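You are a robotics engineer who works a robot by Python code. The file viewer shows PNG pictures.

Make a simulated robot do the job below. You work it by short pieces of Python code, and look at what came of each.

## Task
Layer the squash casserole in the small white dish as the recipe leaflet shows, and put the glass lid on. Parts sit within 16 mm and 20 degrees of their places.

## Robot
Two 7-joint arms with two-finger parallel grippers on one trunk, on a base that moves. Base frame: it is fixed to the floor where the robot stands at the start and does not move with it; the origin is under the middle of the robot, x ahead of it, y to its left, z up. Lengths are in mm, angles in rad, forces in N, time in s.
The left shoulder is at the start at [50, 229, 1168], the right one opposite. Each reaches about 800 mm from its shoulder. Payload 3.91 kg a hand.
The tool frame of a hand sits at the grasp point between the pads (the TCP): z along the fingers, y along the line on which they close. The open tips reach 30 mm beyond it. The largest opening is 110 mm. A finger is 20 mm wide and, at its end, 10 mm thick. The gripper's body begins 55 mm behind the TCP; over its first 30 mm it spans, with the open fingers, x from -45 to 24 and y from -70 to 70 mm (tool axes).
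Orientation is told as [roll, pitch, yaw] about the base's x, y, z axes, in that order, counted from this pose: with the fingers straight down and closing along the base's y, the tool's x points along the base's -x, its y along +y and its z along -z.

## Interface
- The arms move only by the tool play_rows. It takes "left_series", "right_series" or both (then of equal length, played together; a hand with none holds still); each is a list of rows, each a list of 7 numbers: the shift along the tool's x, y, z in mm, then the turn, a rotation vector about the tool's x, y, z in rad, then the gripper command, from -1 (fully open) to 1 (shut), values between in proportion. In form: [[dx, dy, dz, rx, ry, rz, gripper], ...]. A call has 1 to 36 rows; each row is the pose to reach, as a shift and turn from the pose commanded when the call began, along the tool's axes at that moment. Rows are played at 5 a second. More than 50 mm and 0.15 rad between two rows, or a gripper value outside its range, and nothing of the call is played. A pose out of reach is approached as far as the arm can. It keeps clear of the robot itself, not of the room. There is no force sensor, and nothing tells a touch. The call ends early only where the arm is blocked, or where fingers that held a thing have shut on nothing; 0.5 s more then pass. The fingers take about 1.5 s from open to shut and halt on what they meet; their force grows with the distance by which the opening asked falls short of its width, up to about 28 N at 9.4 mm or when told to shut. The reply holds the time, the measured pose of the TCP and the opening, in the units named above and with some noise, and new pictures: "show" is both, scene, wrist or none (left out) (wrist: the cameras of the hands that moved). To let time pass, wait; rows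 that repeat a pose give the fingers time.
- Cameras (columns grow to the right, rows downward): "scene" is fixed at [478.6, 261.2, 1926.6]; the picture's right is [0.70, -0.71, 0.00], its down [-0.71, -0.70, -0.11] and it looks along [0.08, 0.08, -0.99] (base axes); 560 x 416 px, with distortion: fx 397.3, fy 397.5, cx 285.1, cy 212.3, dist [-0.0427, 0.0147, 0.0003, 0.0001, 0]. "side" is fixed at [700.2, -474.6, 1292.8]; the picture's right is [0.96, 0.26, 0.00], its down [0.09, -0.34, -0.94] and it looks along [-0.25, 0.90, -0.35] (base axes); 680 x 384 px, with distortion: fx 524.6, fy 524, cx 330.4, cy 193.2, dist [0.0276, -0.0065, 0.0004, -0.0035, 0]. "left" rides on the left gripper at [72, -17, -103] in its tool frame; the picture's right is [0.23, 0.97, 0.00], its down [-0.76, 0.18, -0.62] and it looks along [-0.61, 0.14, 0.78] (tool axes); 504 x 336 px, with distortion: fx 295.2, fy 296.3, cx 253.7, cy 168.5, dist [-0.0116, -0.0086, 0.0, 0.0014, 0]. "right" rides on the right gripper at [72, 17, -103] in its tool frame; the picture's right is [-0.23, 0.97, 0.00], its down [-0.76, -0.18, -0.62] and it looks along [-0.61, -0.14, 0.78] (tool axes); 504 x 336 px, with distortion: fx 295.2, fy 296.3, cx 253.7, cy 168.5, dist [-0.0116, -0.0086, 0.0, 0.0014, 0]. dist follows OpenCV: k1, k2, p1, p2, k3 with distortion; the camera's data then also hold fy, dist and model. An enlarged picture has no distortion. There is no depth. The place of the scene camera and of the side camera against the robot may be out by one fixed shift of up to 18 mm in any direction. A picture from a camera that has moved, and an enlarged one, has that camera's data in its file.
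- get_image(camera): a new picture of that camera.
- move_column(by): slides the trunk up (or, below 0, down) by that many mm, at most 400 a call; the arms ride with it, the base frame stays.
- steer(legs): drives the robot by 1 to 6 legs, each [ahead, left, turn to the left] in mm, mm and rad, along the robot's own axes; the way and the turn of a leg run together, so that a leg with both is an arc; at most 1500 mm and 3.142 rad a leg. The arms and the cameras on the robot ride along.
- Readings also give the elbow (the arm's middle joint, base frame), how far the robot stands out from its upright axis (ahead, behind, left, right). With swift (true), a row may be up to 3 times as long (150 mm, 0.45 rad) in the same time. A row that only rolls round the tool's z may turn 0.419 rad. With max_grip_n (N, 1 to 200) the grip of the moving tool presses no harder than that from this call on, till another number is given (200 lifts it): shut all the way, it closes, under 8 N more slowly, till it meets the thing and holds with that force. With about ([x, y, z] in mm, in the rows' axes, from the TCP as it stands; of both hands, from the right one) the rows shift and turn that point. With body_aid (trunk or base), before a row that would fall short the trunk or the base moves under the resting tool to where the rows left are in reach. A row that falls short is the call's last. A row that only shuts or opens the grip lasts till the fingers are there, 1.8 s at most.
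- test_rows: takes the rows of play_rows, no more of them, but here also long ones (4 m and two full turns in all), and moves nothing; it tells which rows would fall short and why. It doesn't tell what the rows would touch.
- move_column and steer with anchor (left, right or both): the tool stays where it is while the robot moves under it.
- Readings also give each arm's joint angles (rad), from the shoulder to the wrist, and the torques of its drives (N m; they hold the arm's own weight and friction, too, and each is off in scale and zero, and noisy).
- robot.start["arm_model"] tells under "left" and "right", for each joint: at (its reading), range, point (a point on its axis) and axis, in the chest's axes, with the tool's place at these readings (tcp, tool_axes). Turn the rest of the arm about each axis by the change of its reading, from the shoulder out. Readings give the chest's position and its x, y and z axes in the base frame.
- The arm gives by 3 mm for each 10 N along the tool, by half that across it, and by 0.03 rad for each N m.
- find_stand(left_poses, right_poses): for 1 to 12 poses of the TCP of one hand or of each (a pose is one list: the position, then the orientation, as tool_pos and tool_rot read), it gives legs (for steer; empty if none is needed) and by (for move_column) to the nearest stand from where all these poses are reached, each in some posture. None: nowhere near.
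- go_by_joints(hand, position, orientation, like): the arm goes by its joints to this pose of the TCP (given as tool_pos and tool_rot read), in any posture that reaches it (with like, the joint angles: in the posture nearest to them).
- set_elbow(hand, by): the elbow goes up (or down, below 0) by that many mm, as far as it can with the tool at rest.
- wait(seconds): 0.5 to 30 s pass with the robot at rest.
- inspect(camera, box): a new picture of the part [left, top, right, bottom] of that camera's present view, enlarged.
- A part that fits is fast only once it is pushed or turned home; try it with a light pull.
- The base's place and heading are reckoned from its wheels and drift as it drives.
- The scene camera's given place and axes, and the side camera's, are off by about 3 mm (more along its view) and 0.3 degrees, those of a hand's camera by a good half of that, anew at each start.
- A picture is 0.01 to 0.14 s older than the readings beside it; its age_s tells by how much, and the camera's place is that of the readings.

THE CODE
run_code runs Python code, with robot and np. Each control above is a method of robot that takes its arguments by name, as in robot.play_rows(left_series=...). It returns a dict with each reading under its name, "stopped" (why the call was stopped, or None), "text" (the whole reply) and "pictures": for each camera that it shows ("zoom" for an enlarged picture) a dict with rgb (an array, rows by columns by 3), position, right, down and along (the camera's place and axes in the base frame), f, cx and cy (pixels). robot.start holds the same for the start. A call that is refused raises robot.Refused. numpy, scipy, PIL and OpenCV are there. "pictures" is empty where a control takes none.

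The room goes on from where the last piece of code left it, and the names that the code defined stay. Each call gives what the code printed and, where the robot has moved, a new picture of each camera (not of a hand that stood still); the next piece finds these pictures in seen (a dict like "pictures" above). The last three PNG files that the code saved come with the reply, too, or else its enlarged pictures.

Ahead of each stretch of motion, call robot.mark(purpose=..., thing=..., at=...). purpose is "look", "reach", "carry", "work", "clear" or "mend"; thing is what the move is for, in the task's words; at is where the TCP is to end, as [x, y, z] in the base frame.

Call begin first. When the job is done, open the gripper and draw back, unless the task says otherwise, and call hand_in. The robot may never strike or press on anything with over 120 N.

Request:
begin()

```text
The code runs in /workdir/runs/start0.
t: 0.0
left_tool_pos: [241.7, 338.1, 1160.7]
left_tool_rot: [0.001, 0.001, -0.001]
left_grip_width: 110.1
left_joint angles: [0.478, 1.861, 0.154, 2.295, -0.927, 1.845, -2.377]
left_joint torques: [2.66, 7.4, 3.97, -3.18, -0.02, 0.01, -0.01]
left_elbow: [24.1, 528.1, 1259.7]
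right_tool_pos: [286.8, 33.5, 1157.0]
right_tool_rot: [0.001, 0.001, -0.001]
right_grip_width: 110.0
right_joint angles: [1.862, 0.126, -1.23, 1.862, -1.173, 1.831, -1.302]
right_joint torques: [10.12, 1.94, 4.86, -1.98, -0.05, 0.05, 0.03]
right_elbow: [348.0, -248.4, 1262.1]
trunk travel left (down, up): [-388.0, 115.0]
robot x, y, heading: [1.7, -2.1, -0.001]
stands out: [410.0, 295.0, 597.0, 311.0]
chest position: [0.7, -0.4, 1167.4]
chest axes: [[1.0, 0.0, 0.0], [0.0, 1.0, 0.0], [0.0, 0.0, 1.0]]
at 0 s; pictures: scene, right, left, side
```

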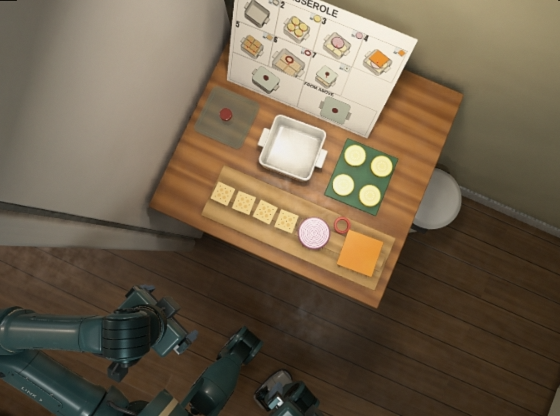

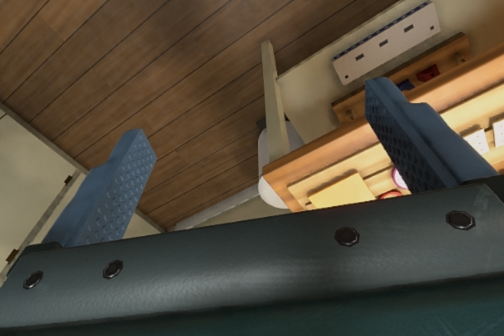

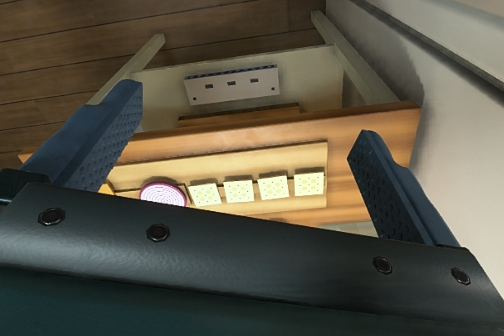

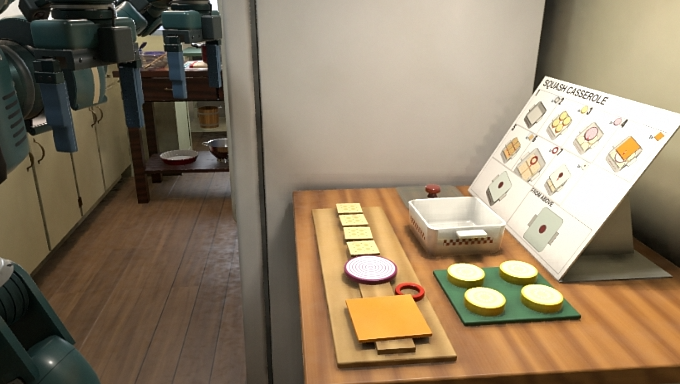

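```python
from PIL import Image
import cv2
def sv(p,name):
    Image.fromarray(p['rgb']).save(name)
r=robot.inspect(camera='scene',box=[220,0,420,145])
print(r['text']); print(r['pictures']['zoom'].keys(), r['pictures']['zoom']['rgb'].shape)
sv(r['pictures']['zoom'],'a.png')
r=robot.inspect(camera='side',box=[460,65,680,290])
sv(r['pictures']['zoom'],'b.png')
print(robot.start.keys())
print(robot.start['arm_model'])
```

```text
2.76 times; it has an f, cx and cy of its own
dict_keys(['position', 'right', 'down', 'along', 'f', 'cx', 'cy', 'age_s', 'rgb']) (414, 560, 3)
dict_keys(['stopped', 'text', 't', 'left_tool_pos', 'left_tool_rot', 'left_grip_width', 'left_joint angles', 'left_joint torques', 'left_elbow', 'right_tool_pos', 'right_tool_rot', 'right_grip_width', 'right_joint angles', 'right_joint torques', 'right_elbow', 'trunk travel left (down, up)', 'robot x, y, heading', 'stands out', 'chest position', 'chest axes', 'pictures', 'arm_model'])
{'left': {'at': [0.47892, 1.8607, 0.15359, 2.29493, -0.92694, 1.84499, -2.37627], 'range': [[-1.15192, 2.96706], [-0.40143, 2.56563], [-2.56563, 2.56563], [0.03491, 2.51327], [-2.86234, 2.86234], [-2.00713, 2.00713], [-3.00197, 3.00197]], 'point': [[50.0, 164.6, 0.0], [50.0, 229.0, 0.0], [37.7, 318.1, 23.6], [25.4, 525.2, 90.3], [100.7, 474.9, 127.9], [242.2, 338.7, 183.1], [242.2, 338.7, 128.1]], 'axis': [[0.0, -1.0, 0.0], [0.8875, 0.0, 0.4609], [0.1317, -0.9583, -0.2537], [0.5723, 0.2825, -0.7699], [-0.6936, 0.6676, -0.2706], [0.6934, 0.7205, 0.0001], [0.0, -0.0001, 1.0]], 'slides': [False, False, False, False, False, False, False], 'tcp': [242.2, 338.7, -6.9], 'tool_axes': [[-1.0, 0.001, 0.0], [0.001, 1.0, 0.0001], [0.0, 0.0001, -1.0]]}, 'right': {'at': [1.86227, 0.12636, -1.23011, 1.86279, -1.17269, 1.83068, -1.30254], 'range':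 [[-1.15192, 2.96706], [-0.40143, 2.56563], [-2.56563, 2.56563], [0.03491, 2.51327], [-2.86234, 2.86234], [-2.00713, 2.00713], [-3.00197, 3.00197]], 'point': [[50.0, -164.6, 0.0], [50.0, -229.0, 0.0], [138.4, -240.7, 26.5], [344.9, -249.4, 95.5], [338.6, -157.0, 127.6], [286.3, 33.1, 180.1], [286.3, 33.1, 125.1]], 'axis': [[0.0, -1.0, 0.0], [0.2874, 0.0, -0.9578], [0.9502, -0.1261, 0.2851], [-0.3112, -0.3314, 0.8907], [-0.2565, 0.9317, 0.2571], [-0.9642, -0.2653, -0.0004], [0.0004, 0.0003, -1.0]], 'slides': [False, False, False, False, False, False, False], 'tcp': [286.3, 33.1, -9.9], 'tool_axes': [[-1.0, -0.0003, -0.0004], [-0.0003, 1.0, 0.0003], [0.0004, 0.0003, -1.0]]}}
at 0 s; pictures: a.png, b.png
```

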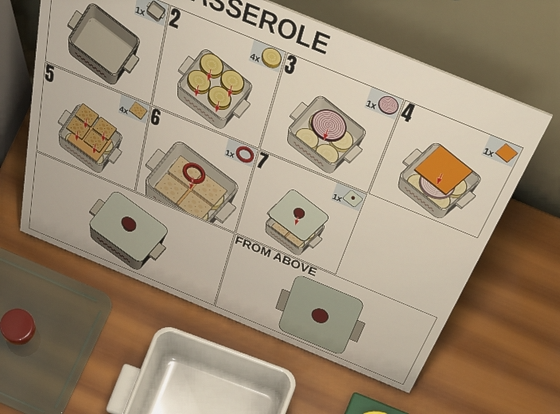

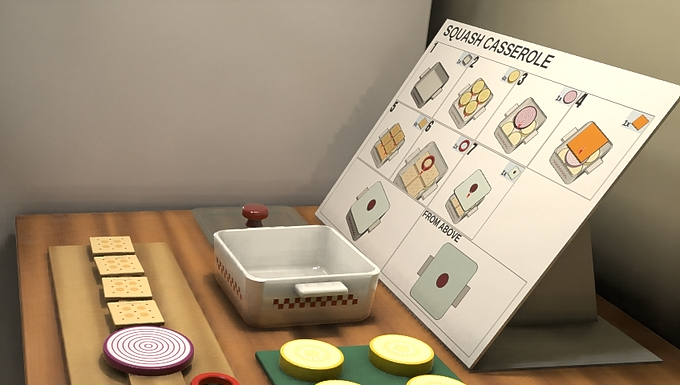

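```python
def zoom(cam,box,name=None,scale=1):
    r=robot.inspect(camera=cam,box=box)
    p=r['pictures']['zoom']
    if name:
        im=Image.fromarray(p['rgb'])
        if scale!=1: im=im.resize((int(im.width*scale),int(im.height*scale)),Image.LANCZOS)
        im.save(name)
    return p
p=zoom('scene',[270,0,360,66],'a.png',1.8)
p=zoom('scene',[232,24,322,90],'b.png',1.8)
p=zoom('scene',[315,25,410,95],'c.png',1.8)
```

```text
at 0 s; pictures: a.png, b.png, c.png
```

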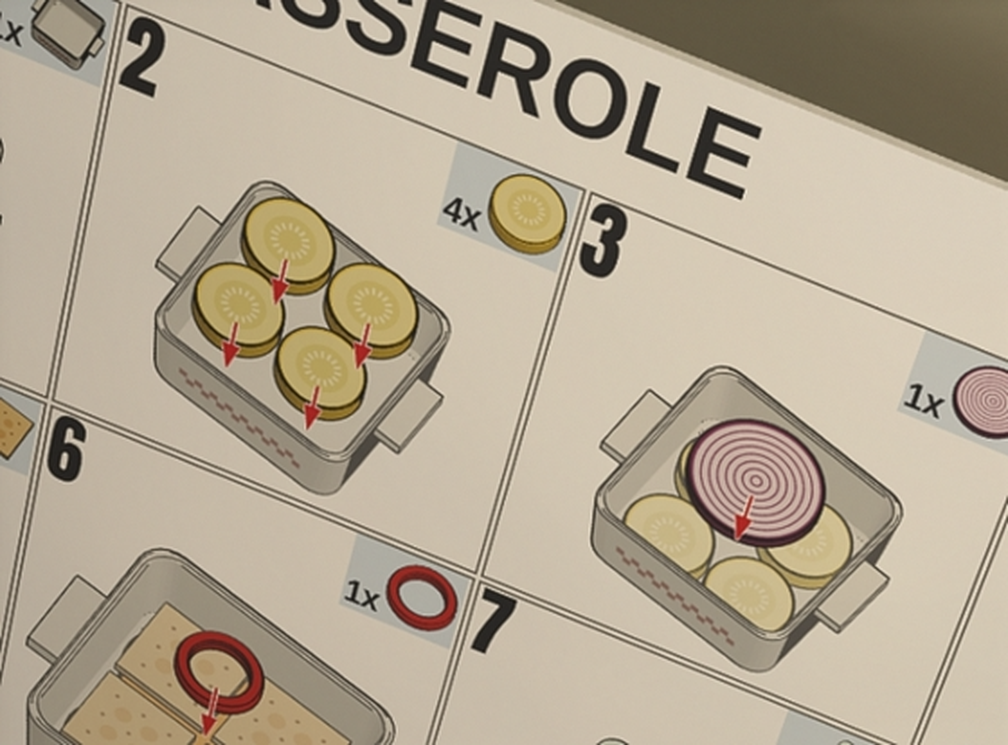

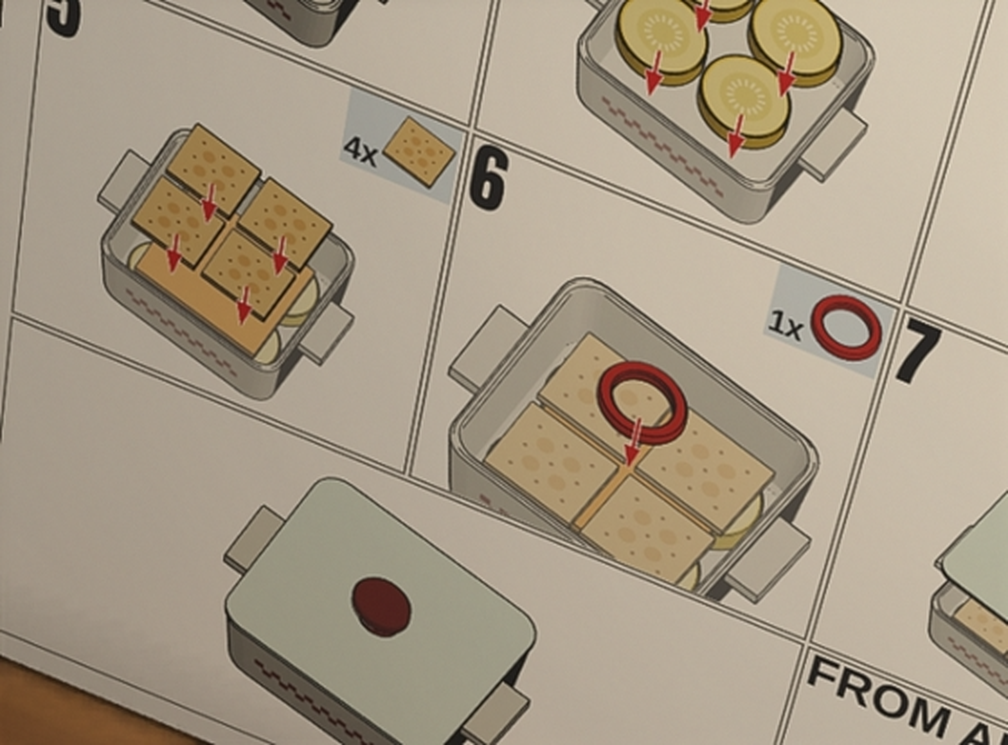

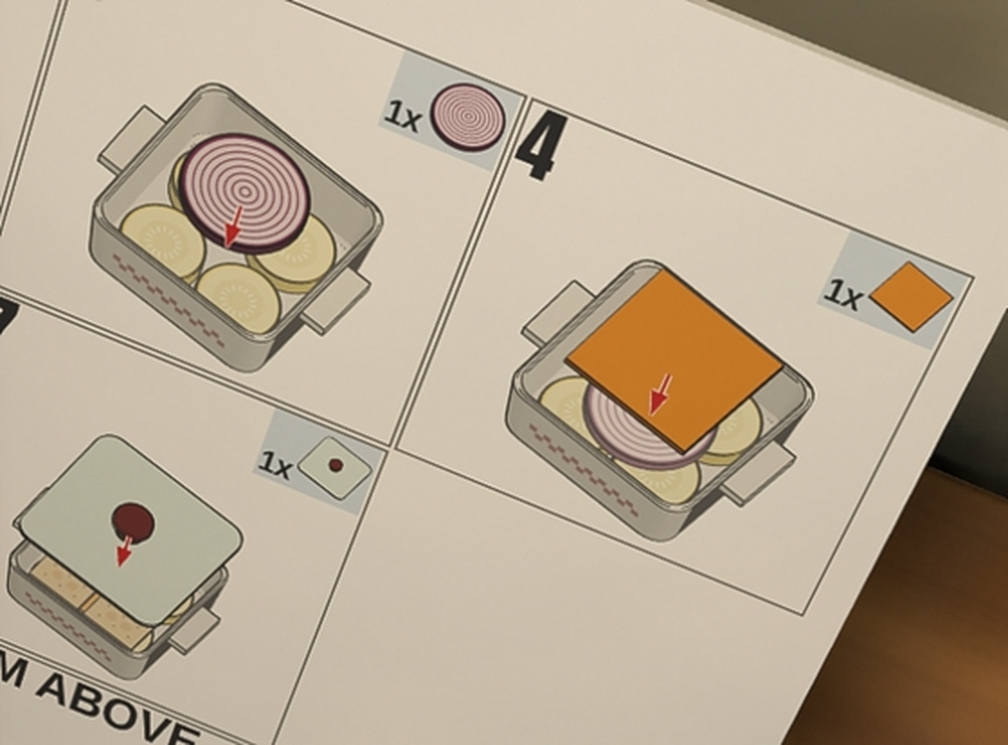

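```python
Z={}
Z['s_dish']=zoom('scene',[245,108,339,186],'a.png',1.8)
Z['s_sq']=zoom('scene',[310,135,414,213],'b.png',1.8)
Z['s_ch']=zoom('scene',[290,205,400,287],'c.png',1.8)
for k in Z: print(k,{a:b for a,b in Z[k].items() if a!='rgb'},Z[k]['rgb'].shape)
```

```text
s_dish {'position': array([ 478.6,  261.2, 1926.6]), 'right': array([ 0.7044, -0.7098,  0.    ]), 'down': array([-0.7053, -0.7001, -0.1114]), 'along': array([ 0.0791,  0.0785, -0.9938]), 'f': 2096.8, 'cx': 243.5, 'cy': 552.3, 'age_s': 0.024} (414, 560, 3)
s_sq {'position': array([ 478.6,  261.2, 1926.6]), 'right': array([ 0.7044, -0.7098,  0.    ]), 'down': array([-0.7053, -0.7001, -0.1114]), 'along': array([ 0.0791,  0.0785, -0.9938]), 'f': 2096.8, 'cx': -128.0, 'cy': 410.0, 'age_s': 0.024} (414, 560, 3)
s_ch {'position': array([ 478.6,  261.2, 1926.6]), 'right': array([ 0.7044, -0.7098,  0.    ]), 'down': array([-0.7053, -0.7001, -0.1114]), 'along': array([ 0.0791,  0.0785, -0.9938]), 'f': 1994.5, 'cx': -22.4, 'cy': 36.9, 'age_s': 0.024} (414, 560, 3)
at 0 s; pictures: a.png, b.png, c.png
```

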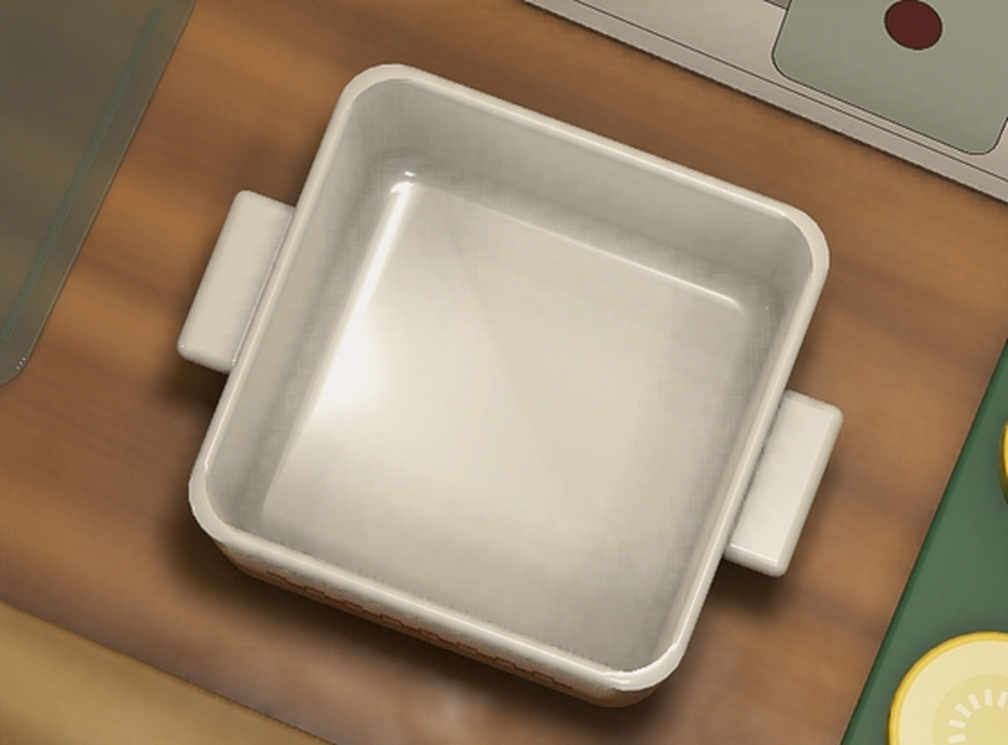

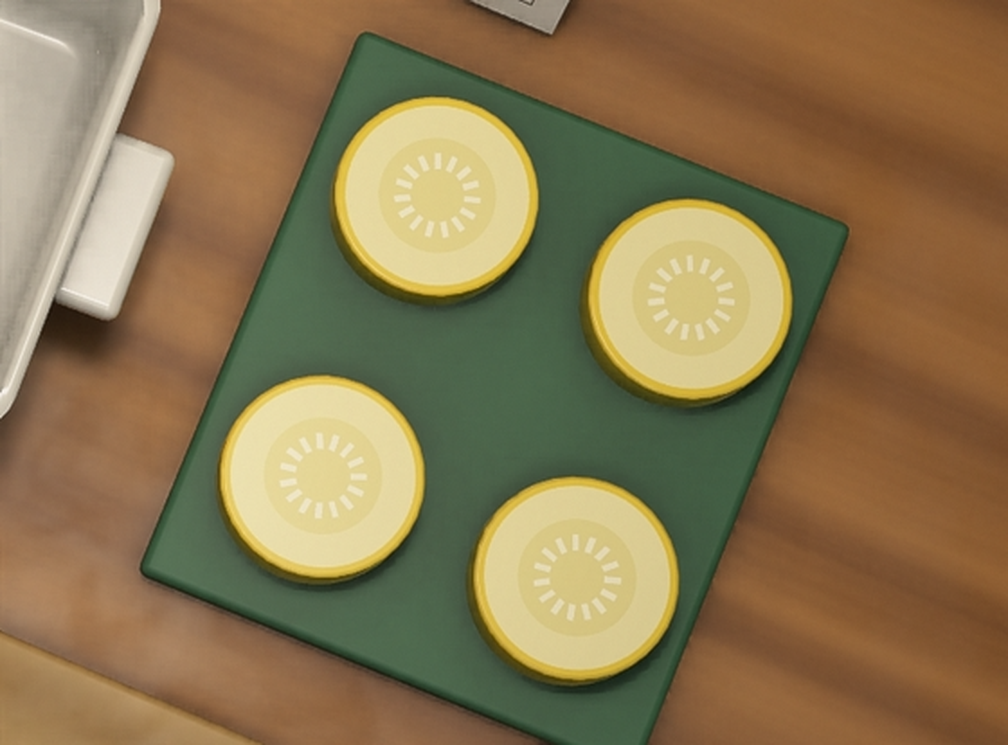

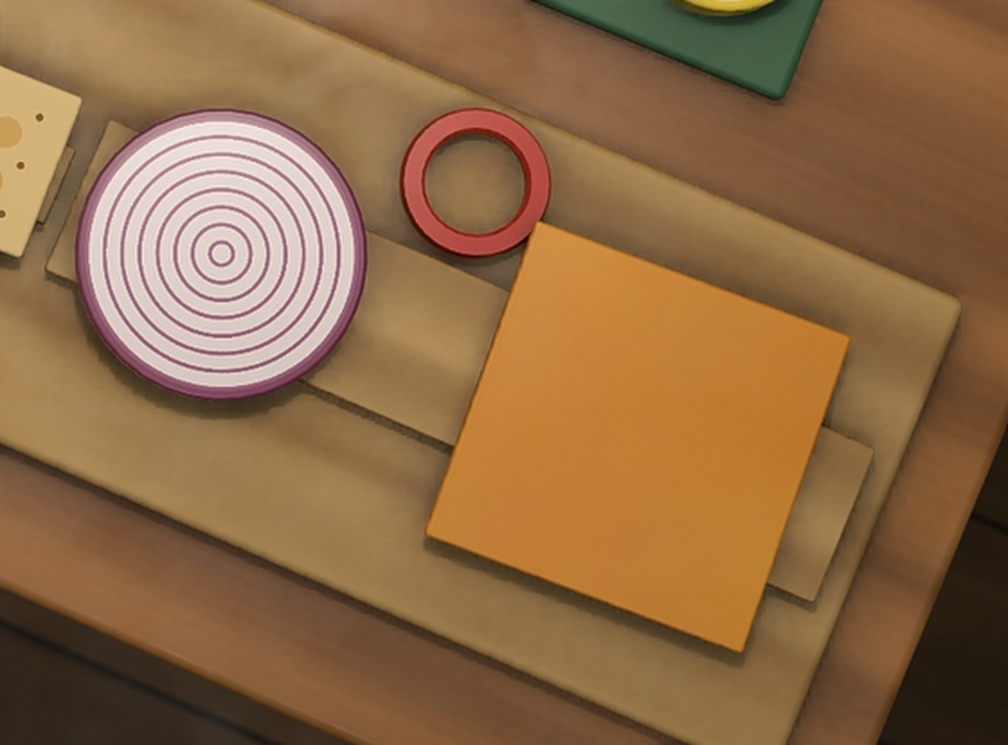

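```python
Z['s_cr']=zoom('scene',[200,165,304,243],'a.png',1.8)
Z['s_lid']=zoom('scene',[180,78,284,156],'b.png',1.8)
Z['d_board']=zoom('side',[320,245,480,365],'c.png',1.6)
for k in Z: print(k,{a:b for a,b in Z[k].items() if a!='rgb'},Z[k]['rgb'].shape)
```

```text
s_dish {'position': array([ 478.6,  261.2, 1926.6]), 'right': array([ 0.7044, -0.7098,  0.    ]), 'down': array([-0.7053, -0.7001, -0.1114]), 'along': array([ 0.0791,  0.0785, -0.9938]), 'f': 2096.8, 'cx': 243.5, 'cy': 552.3, 'age_s': 0.024} (414, 560, 3)
s_sq {'position': array([ 478.6,  261.2, 1926.6]), 'right': array([ 0.7044, -0.7098,  0.    ]), 'down': array([-0.7053, -0.7001, -0.1114]), 'along': array([ 0.0791,  0.0785, -0.9938]), 'f': 2096.8, 'cx': -128.0, 'cy': 410.0, 'age_s': 0.024} (414, 560, 3)
s_ch {'position': array([ 478.6,  261.2, 1926.6]), 'right': array([ 0.7044, -0.7098,  0.    ]), 'down': array([-0.7053, -0.7001, -0.1114]), 'along': array([ 0.0791,  0.0785, -0.9938]), 'f': 1994.5, 'cx': -22.4, 'cy': 36.9, 'age_s': 0.024} (414, 560, 3)
s_cr {'position': array([ 478.6,  261.2, 1926.6]), 'right': array([ 0.7044, -0.7098,  0.    ]), 'down': array([-0.7053, -0.7001, -0.1114]), 'along': array([ 0.0791,  0.0785, -0.9938]), 'f': 2103.5, 'cx': 455.7, 'cy': 250.9, 'age_s': 0.024} (414, 560, 3)
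s_lid {'position': array([ 478.6,  261.2, 1926.6]), 'right': array([ 0.7044, -0.7098,  0.    ]), 'down': array([-0.7053, -0.7001, -0.1114]), 'along': array([ 0.0791,  0.0785, -0.9938]), 'f': 2081.2, 'cx': 560.2, 'cy': 708.7, 'age_s': 0.024} (414, 560, 3)
d_board {'position': array([ 700.2, -474.6, 1292.8]), 'right': array([0.9644, 0.2645, 0.    ]), 'down': array([ 0.0922, -0.336 , -0.9373]), 'along': array([-0.2479,  0.904 , -0.3484]), 'f': 1686.5, 'cx': 115.9, 'cy': -166.7, 'age_s': 0.039} (385, 680, 3)
at 0 s; pictures: a.png, b.png, c.png
```

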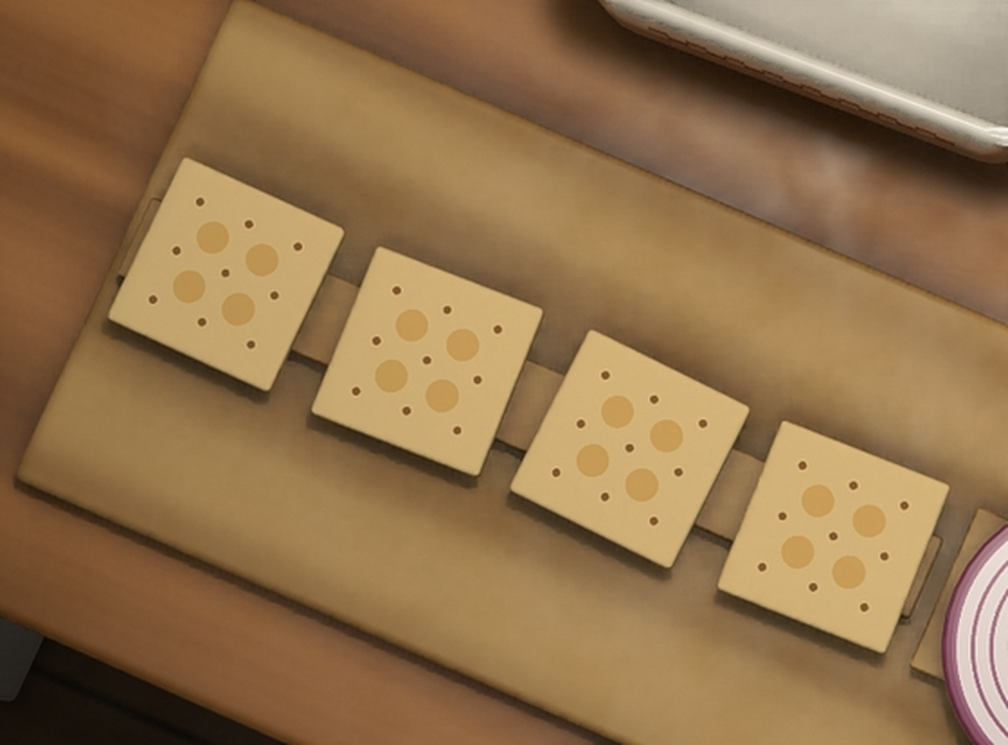

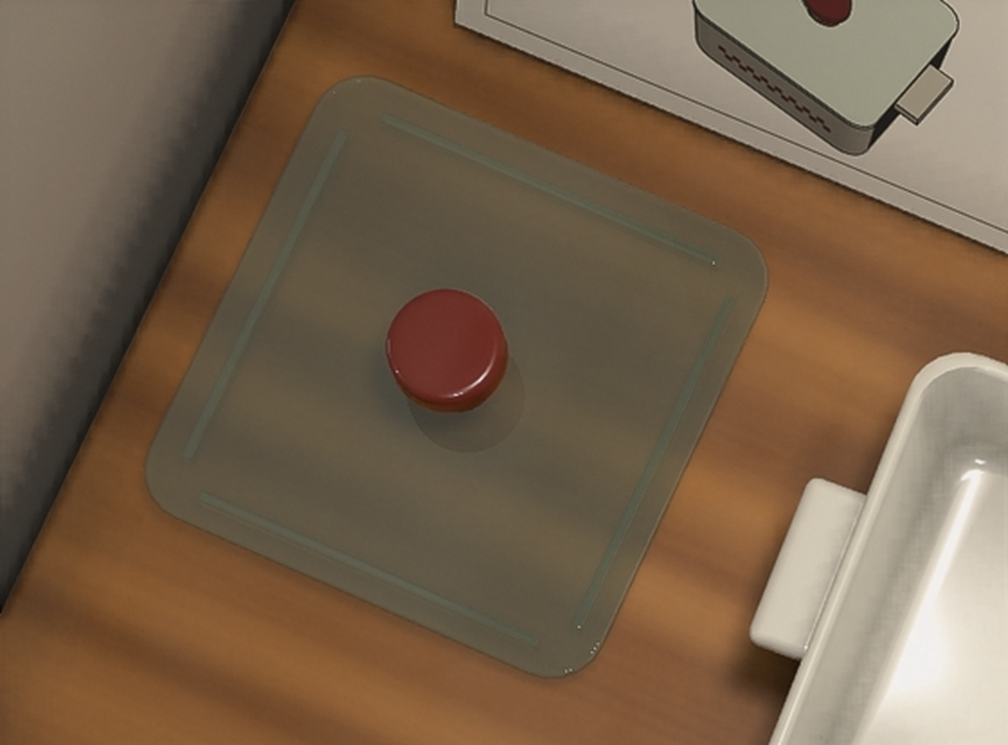

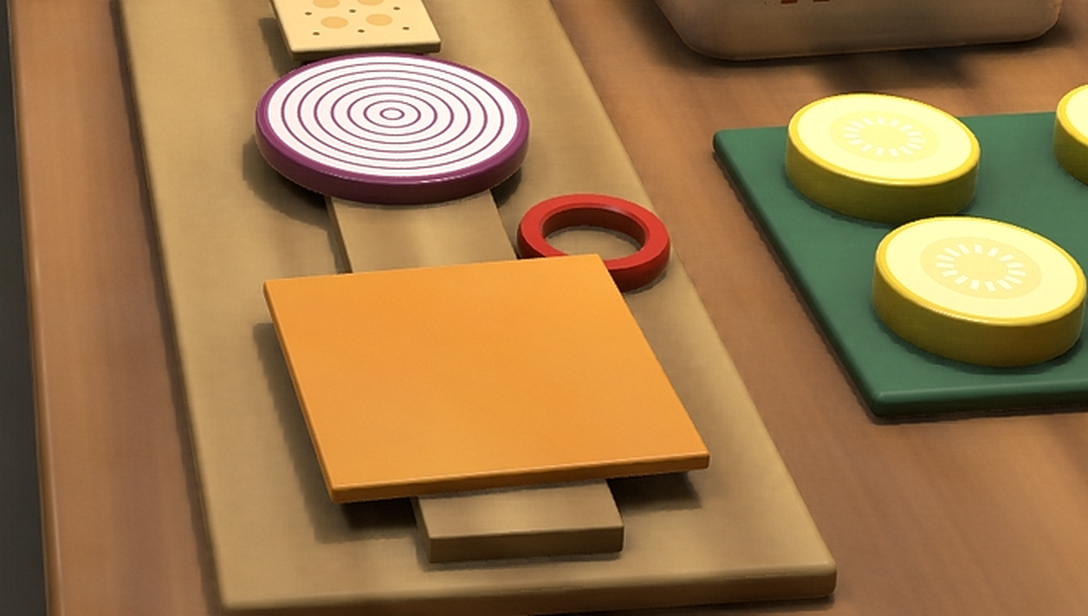

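```python
Z['d_dish']=zoom('side',[385,178,525,260],'a.png',1.6)
Z['d_sq']=zoom('side',[428,245,588,335],'b.png',1.6)
Z['d_cr']=zoom('side',[290,195,450,290],'c.png',1.6)
```

```text
at 0 s; pictures: a.png, b.png, c.png
```

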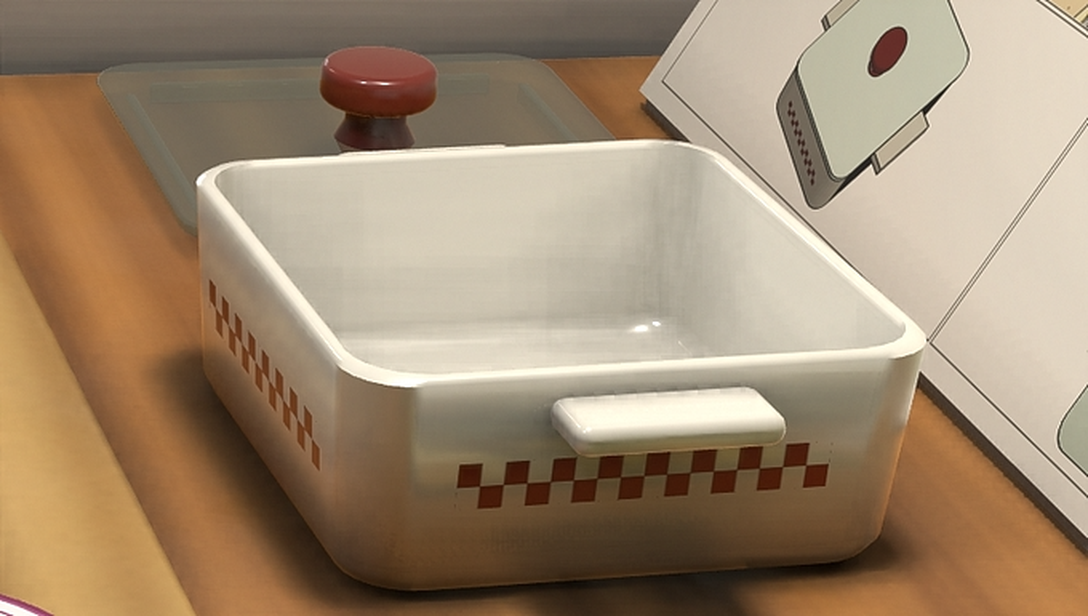

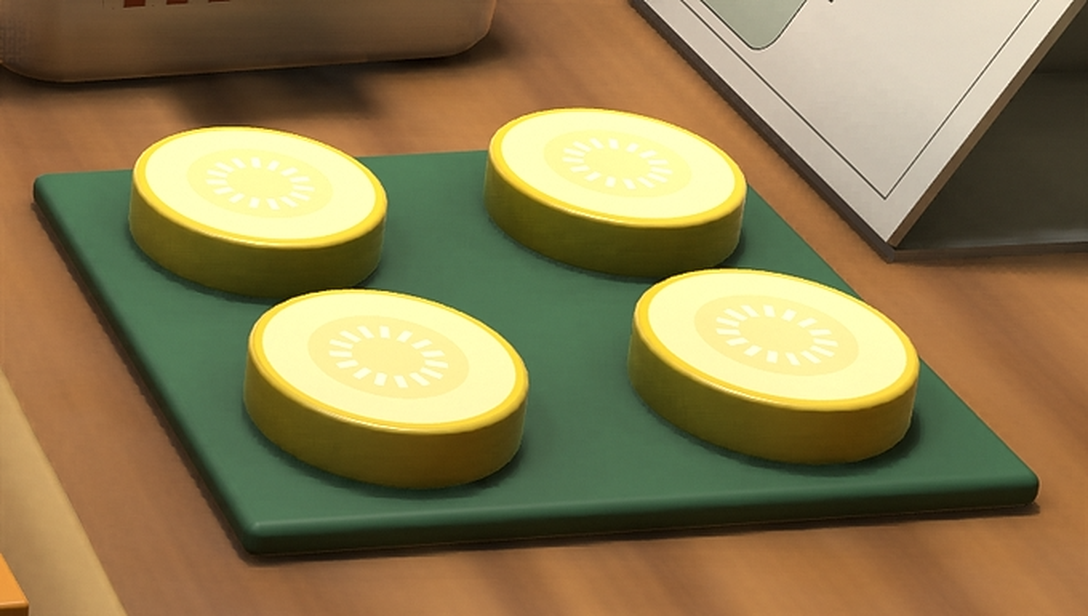

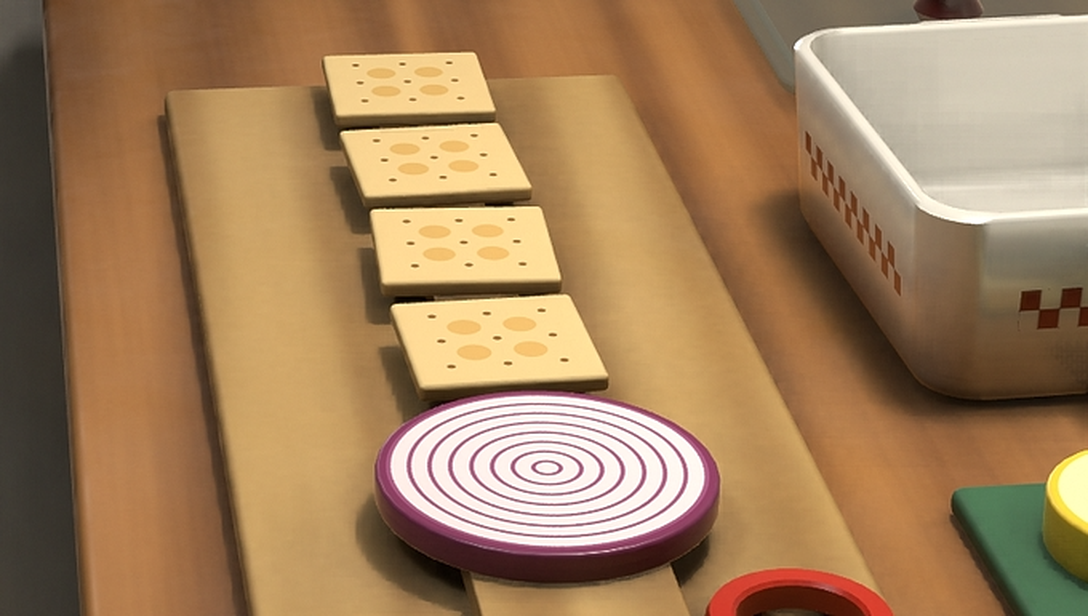

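```python
np.set_printoptions(precision=1,suppress=True)
def ray(p,u,v,s=1.0):
    u=(u+0.5)/s-0.5; v=(v+0.5)/s-0.5
    if 'dist' in p and p['dist'] is not None:
        K=np.array([[p['f'],0,p['cx']],[0,p.get('fy',p['f']),p['cy']],[0,0,1.]])
        x,y=cv2.undistortPoints(np.array([[[u,v]]],float),K,np.array(p['dist'],float))[0,0]
    else:
        x=(u-p['cx'])/p['f']; y=(v-p['cy'])/p['f']
    d=np.array(p['along'])+x*np.array(p['right'])+y*np.array(p['down'])
    return np.array(p['position'],float),d/np.linalg.norm(d)
def tri(*rs):
    A=np.zeros((3,3));b=np.zeros(3)
    for o,d in rs:
        M=np.eye(3)-np.outer(d,d);A+=M;b+=M@o
    X=np.linalg.solve(A,b)
    return X,[round(float(np.linalg.norm(np.cross(X-o,d))),1) for o,d in rs]
def onz(r,z):
    o,d=r; return o+d*(z-o[2])/d[2]
P={
'cr1':(('s_cr',225.5,273),('d_cr',407.5,81.5)),
'cr2':(('s_cr',427,360),('d_cr',435.5,157.5)),
'cr3':(('s_cr',629.5,448),('d_cr',464,242)),
'cr4':(('s_cr',833,536),('d_cr',497,338)),
'onion':(('s_ch',221,253.5),('d_cr',547,467)),
'onion2':(('s_ch',221,253.5),('d_board',392,113.5)),
'chA':(('s_ch',538,221),('d_board',598,254)),
'chB':(('s_ch',850,338),('d_board',709,455)),
'chC':(('s_ch',742,652),('d_board',332,490)),
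'chD':(('s_ch',426,534),('d_board',264,282)),
'ring':(('s_ch',476,182),('d_board',594,231)),
'sq1':(('s_sq',323,475),('d_sq',260,183)),
'sq2':(('s_sq',437,195),('d_sq',617,164)),
'sq3':(('s_sq',577,577),('d_sq',388,357)),
'sq4':(('s_sq',691,297),('d_sq',776,335)),
'knob':(('s_lid',446,345),('d_dish',379,66)),
'mat1':(('s_sq',143,570),('d_sq',36,178)),
}
for k,(a,b) in P.items():
    print(k,*tri(ray(Z[a[0]],a[1],a[2],1.8),ray(Z[b[0]],b[1],b[2],1.6)))
Z['l0']=zoom('left',[180,150,340,230],'a.png',2)
Z['r0']=zoom('right',[280,140,420,225],'b.png',2)
Z['l1']=zoom('left',[110,160,230,225],'c.png',2)
```

```text
cr1 [477.3 493.8 892.7] [3.2, 3.2]
cr2 [499.5 437.  892.7] [3.2, 3.2]
cr3 [521.2 380.  893. ] [3.6, 3.6]
cr4 [543.1 323.2 893. ] [3.9, 3.9]
onion [571.1 250.5 896.5] [4.1, 4.1]
onion2 [571.1 250.5 896.5] [4.1, 4.1]
chA [642.  192.3 892.8] [4.6, 4.6]
chB [680.6 105.5 892.7] [4.8, 4.8]
chC [593.9  65.8 893.3] [4.9, 4.9]
chD [555.1 152.7 892.9] [4.4, 4.4]
ring [638.4 212.6 887.9] [4.5, 4.5]
sq1 [717.1 285.2 891.8] [4.4, 4.4]
sq2 [797.1 318.  891.2] [4.4, 4.4]
sq3 [745.7 215.5 891.7] [4.7, 4.7]
sq4 [825.6 247.6 891.3] [4.7, 4.7]
knob [633.  641.5 901.9] [3.2, 3.2]
mat1 [665.7 302.6 876.3] [4.3, 4.3]
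at 0 s; pictures: a.png, b.png, c.png
```

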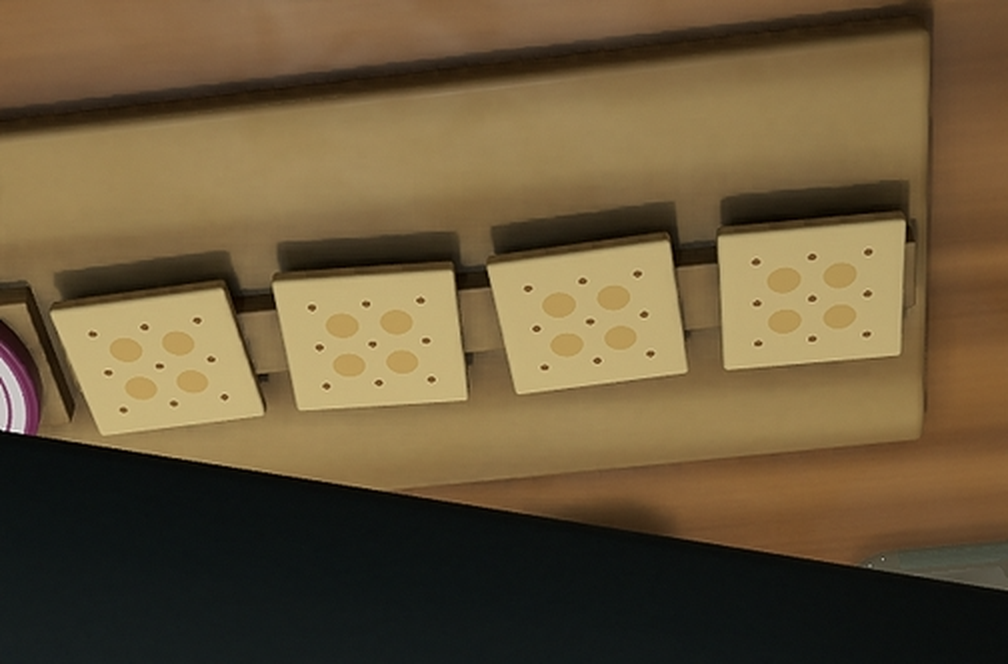

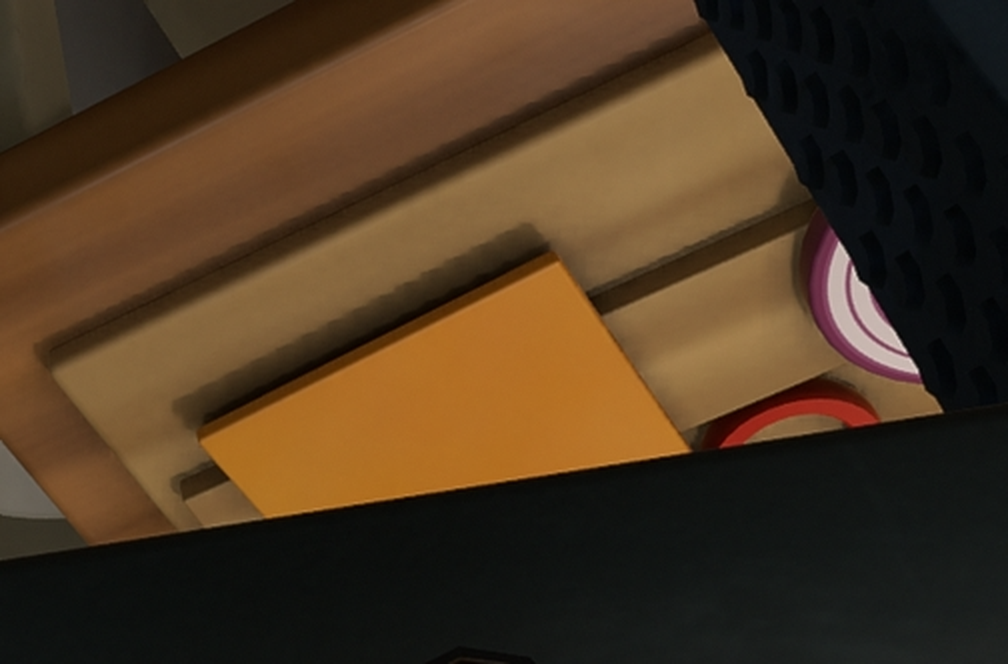

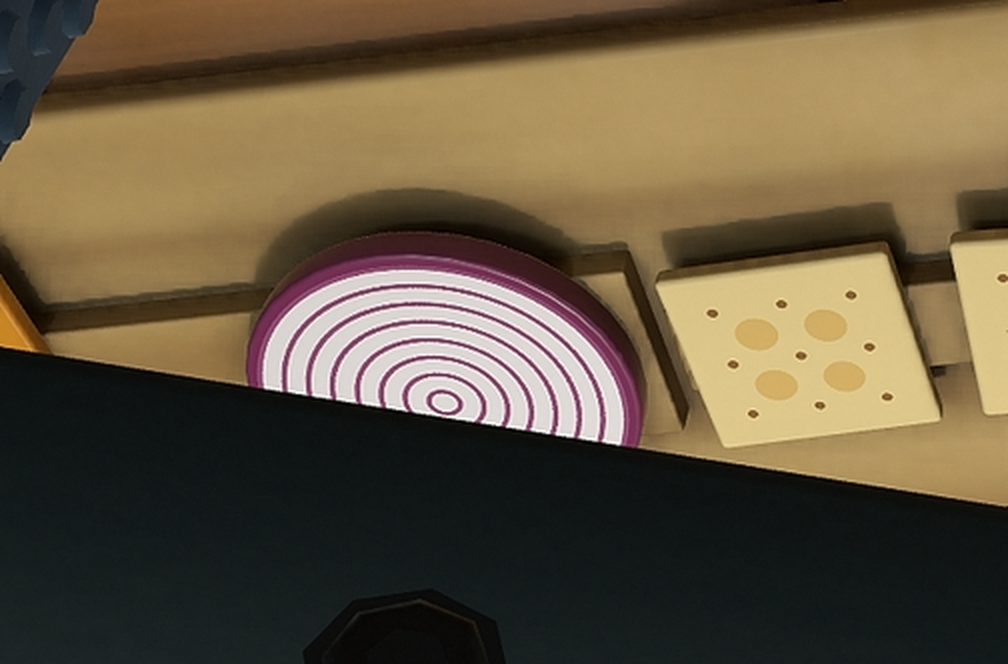

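```python
Z['d_f']=zoom('side',[20,40,240,165],'a.png',1.6)
Z['s_fl']=zoom('scene',[110,275,215,365],'b.png',1.8)
Z['s_all']=zoom('scene',[130,30,480,320],'c.png',1.8)
print({a:b for a,b in robot.start['pictures']['left'].items() if a!='rgb'})
print({a:b for a,b in Z['l0'].items() if a!='rgb'})
print({a:b for a,b in Z['l1'].items() if a!='rgb'})
print({a:b for a,b in Z['r0'].items() if a!='rgb'})
```

```text
{'position': array([ 170.2,  322.1, 1264.2]), 'right': array([-0.2,  1. ,  0. ]), 'down': array([0.8, 0.2, 0.6]), 'along': array([ 0.6,  0.1, -0.8]), 'f': 295.2, 'cx': 253.7, 'cy': 168.5, 'fy': 296.3, 'dist': array([-0., -0.,  0.,  0.,  0.]), 'model': 'radial', 'age_s': 0.03}
{'position': array([ 170.2,  322.1, 1264.2]), 'right': array([-0.2,  1. ,  0. ]), 'down': array([0.8, 0.2, 0.6]), 'along': array([ 0.6,  0.1, -0.8]), 'f': 928.4, 'cx': 232.3, 'cy': 98.2, 'age_s': 0.03}
{'position': array([ 170.2,  322.1, 1264.2]), 'right': array([-0.2,  1. ,  0. ]), 'down': array([0.8, 0.2, 0.6]), 'along': array([ 0.6,  0.1, -0.8]), 'f': 1230.3, 'cx': 602.6, 'cy': 65.5, 'age_s': 0.03}
{'position': array([ 213.8,   49.8, 1261.6]), 'right': array([0.2, 1. , 0. ]), 'down': array([ 0.8, -0.2,  0.6]), 'along': array([ 0.6, -0.1, -0.8]), 'f': 1058.6, 'cx': -94.3, 'cy': 115.5, 'age_s': 0.023}
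at 0 s; pictures: a.png, b.png, c.png
```

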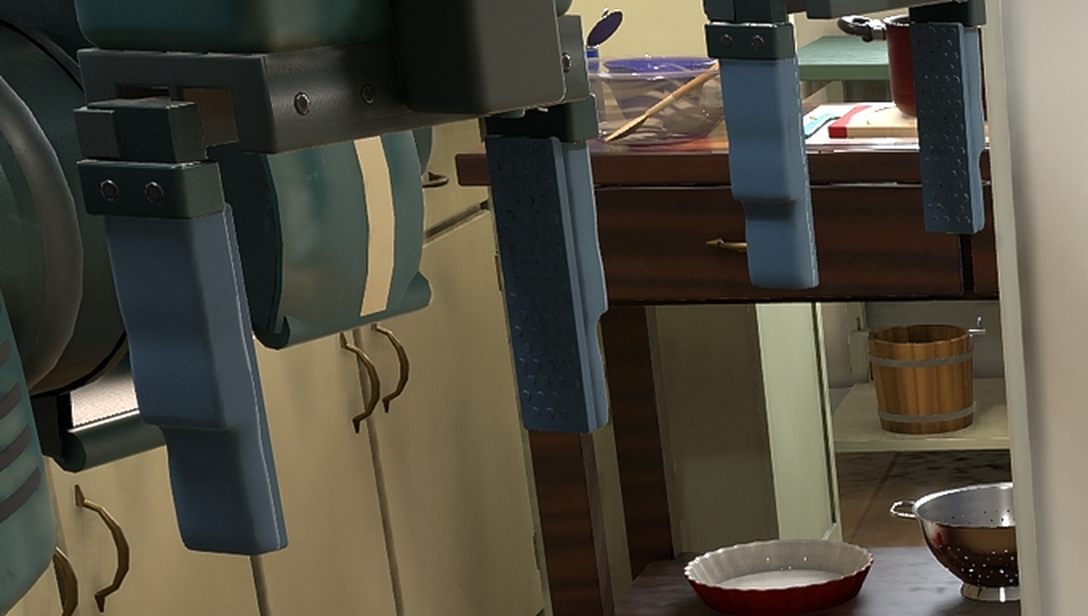

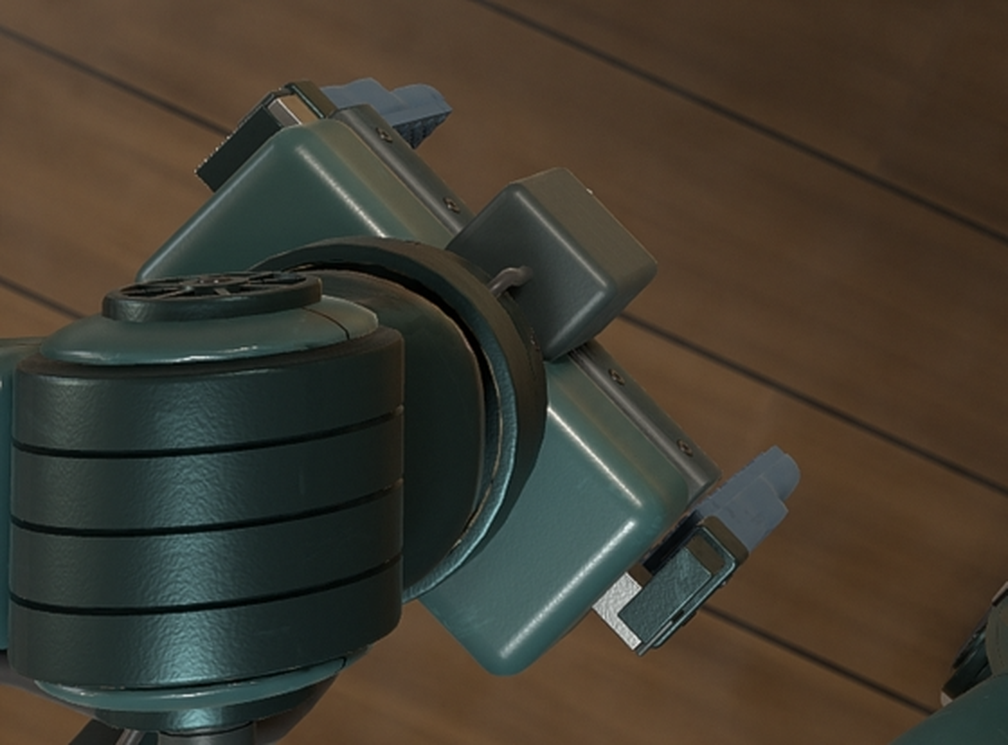

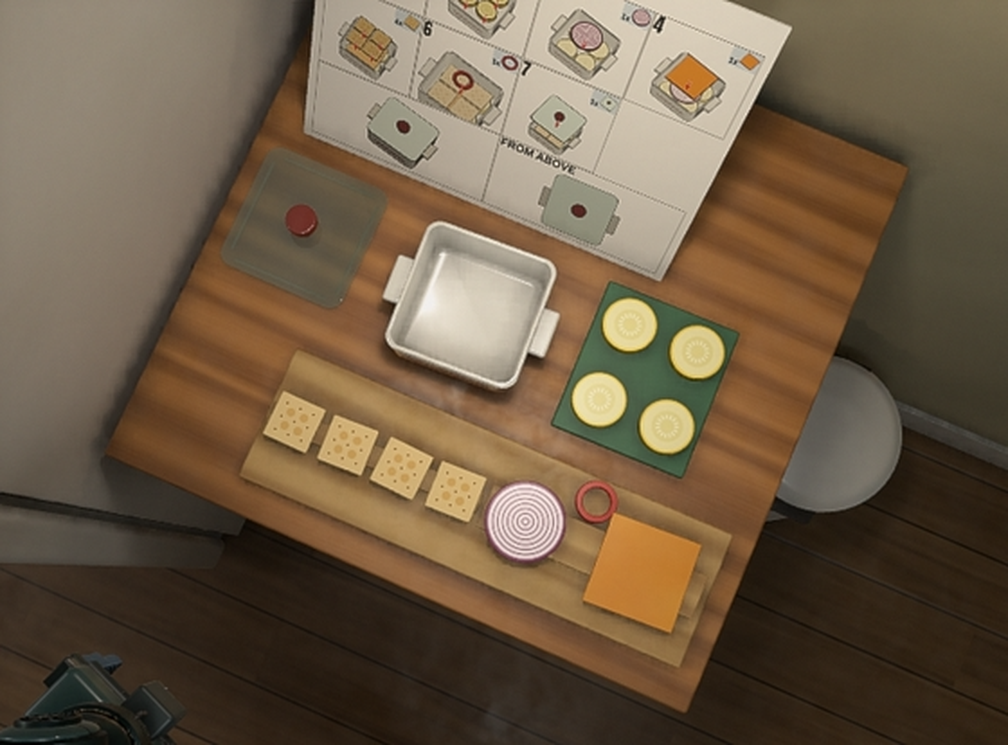

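```python
from scipy.spatial.transform import Rotation as Rot
from scipy.optimize import least_squares
R0=np.diag([-1.,1,-1])
def Rtool(rpy): return Rot.from_euler('xyz',rpy).as_matrix()@R0
def proj(p,X,s=1.0):
    d=np.array(X,float)-p['position']
    z=d@p['along']; u=p['cx']+p['f']*(d@p['right'])/z; v=p['cy']+p.get('fy',p['f'])*(d@p['down'])/z
    return np.stack([(u+0.5)*s-0.5,(v+0.5)*s-0.5],-1)
st=robot.start
def tips(pos,rpy,w):
    R=Rtool(rpy); out=[]
    for sy in(-1,1):
        for y in (w/2,w/2+10):
            for x in(-10,10):
                out.append(np.array(pos)+R@np.array([x,sy*y,30]))
    return np.array(out)
TL=tips(st['left_tool_pos'],st['left_tool_rot'],110);TR=tips(st['right_tool_pos'],st['right_tool_rot'],110)
def overlay(p,pts,name,s=2,col=(255,0,0),r=2):
    im=np.array(Image.fromarray(p['rgb']).resize((int(p['rgb'].shape[1]*s),int(p['rgb'].shape[0]*s)),Image.LANCZOS))
    for q in proj(p,pts,s):
        if abs(q).max()<1e4: cv2.circle(im,(int(round(q[0])),int(round(q[1]))),r,col,-1)
    Image.fromarray(im).save(name)
Z['d_f1']=zoom('side',[40,110,160,165]);Z['d_f2']=zoom('side',[150,60,240,110]);Z['s_f']=zoom('scene',[130,278,205,350])
overlay(Z['d_f1'],TR,'a.png',1.6);overlay(Z['d_f2'],TL,'b.png',1.6);overlay(Z['s_f'],TL,'c.png',1.8)
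print(np.c_[TR,proj(Z['d_f1'],TR,1.6)]);print(np.c_[TL,proj(Z['d_f2'],TL,1.6),proj(Z['s_f'],TL,1.8)])
```

```text
[[ 296.7  -21.5 1126.9  348.7  530.4]
 [ 276.7  -21.5 1127.   204.9  517. ]
 [ 296.7  -31.5 1126.9  288.2  555. ]
 [ 276.7  -31.5 1126.9  142.6  541.2]
 [ 296.8   88.5 1127.   905.8  303.5]
 [ 276.8   88.5 1127.1  779.1  293.8]
 [ 296.8   98.5 1127.1  948.3  286.2]
 [ 276.8   98.5 1127.1  823.   276.7]]
[[ 251.6  283.1 1130.6  442.   543.4  794.4  547.6]
 [ 231.6  283.1 1130.7  308.1  535.7  718.9  623.7]
 [ 251.6  273.1 1130.6  403.2  557.4  830.5  585.4]
 [ 231.6  273.1 1130.6  268.1  549.6  754.9  661.6]
 [ 251.7  393.1 1130.7  820.5  407.   402.4  137. ]
 [ 231.7  393.1 1130.8  698.6  400.8  326.8  211.4]
 [ 251.7  403.1 1130.8  851.   396.   367.1  100.1]
 [ 231.7  403.1 1130.8  730.1  389.9  291.6  174.4]]
at 0 s; pictures: a.png, b.png, c.png
```

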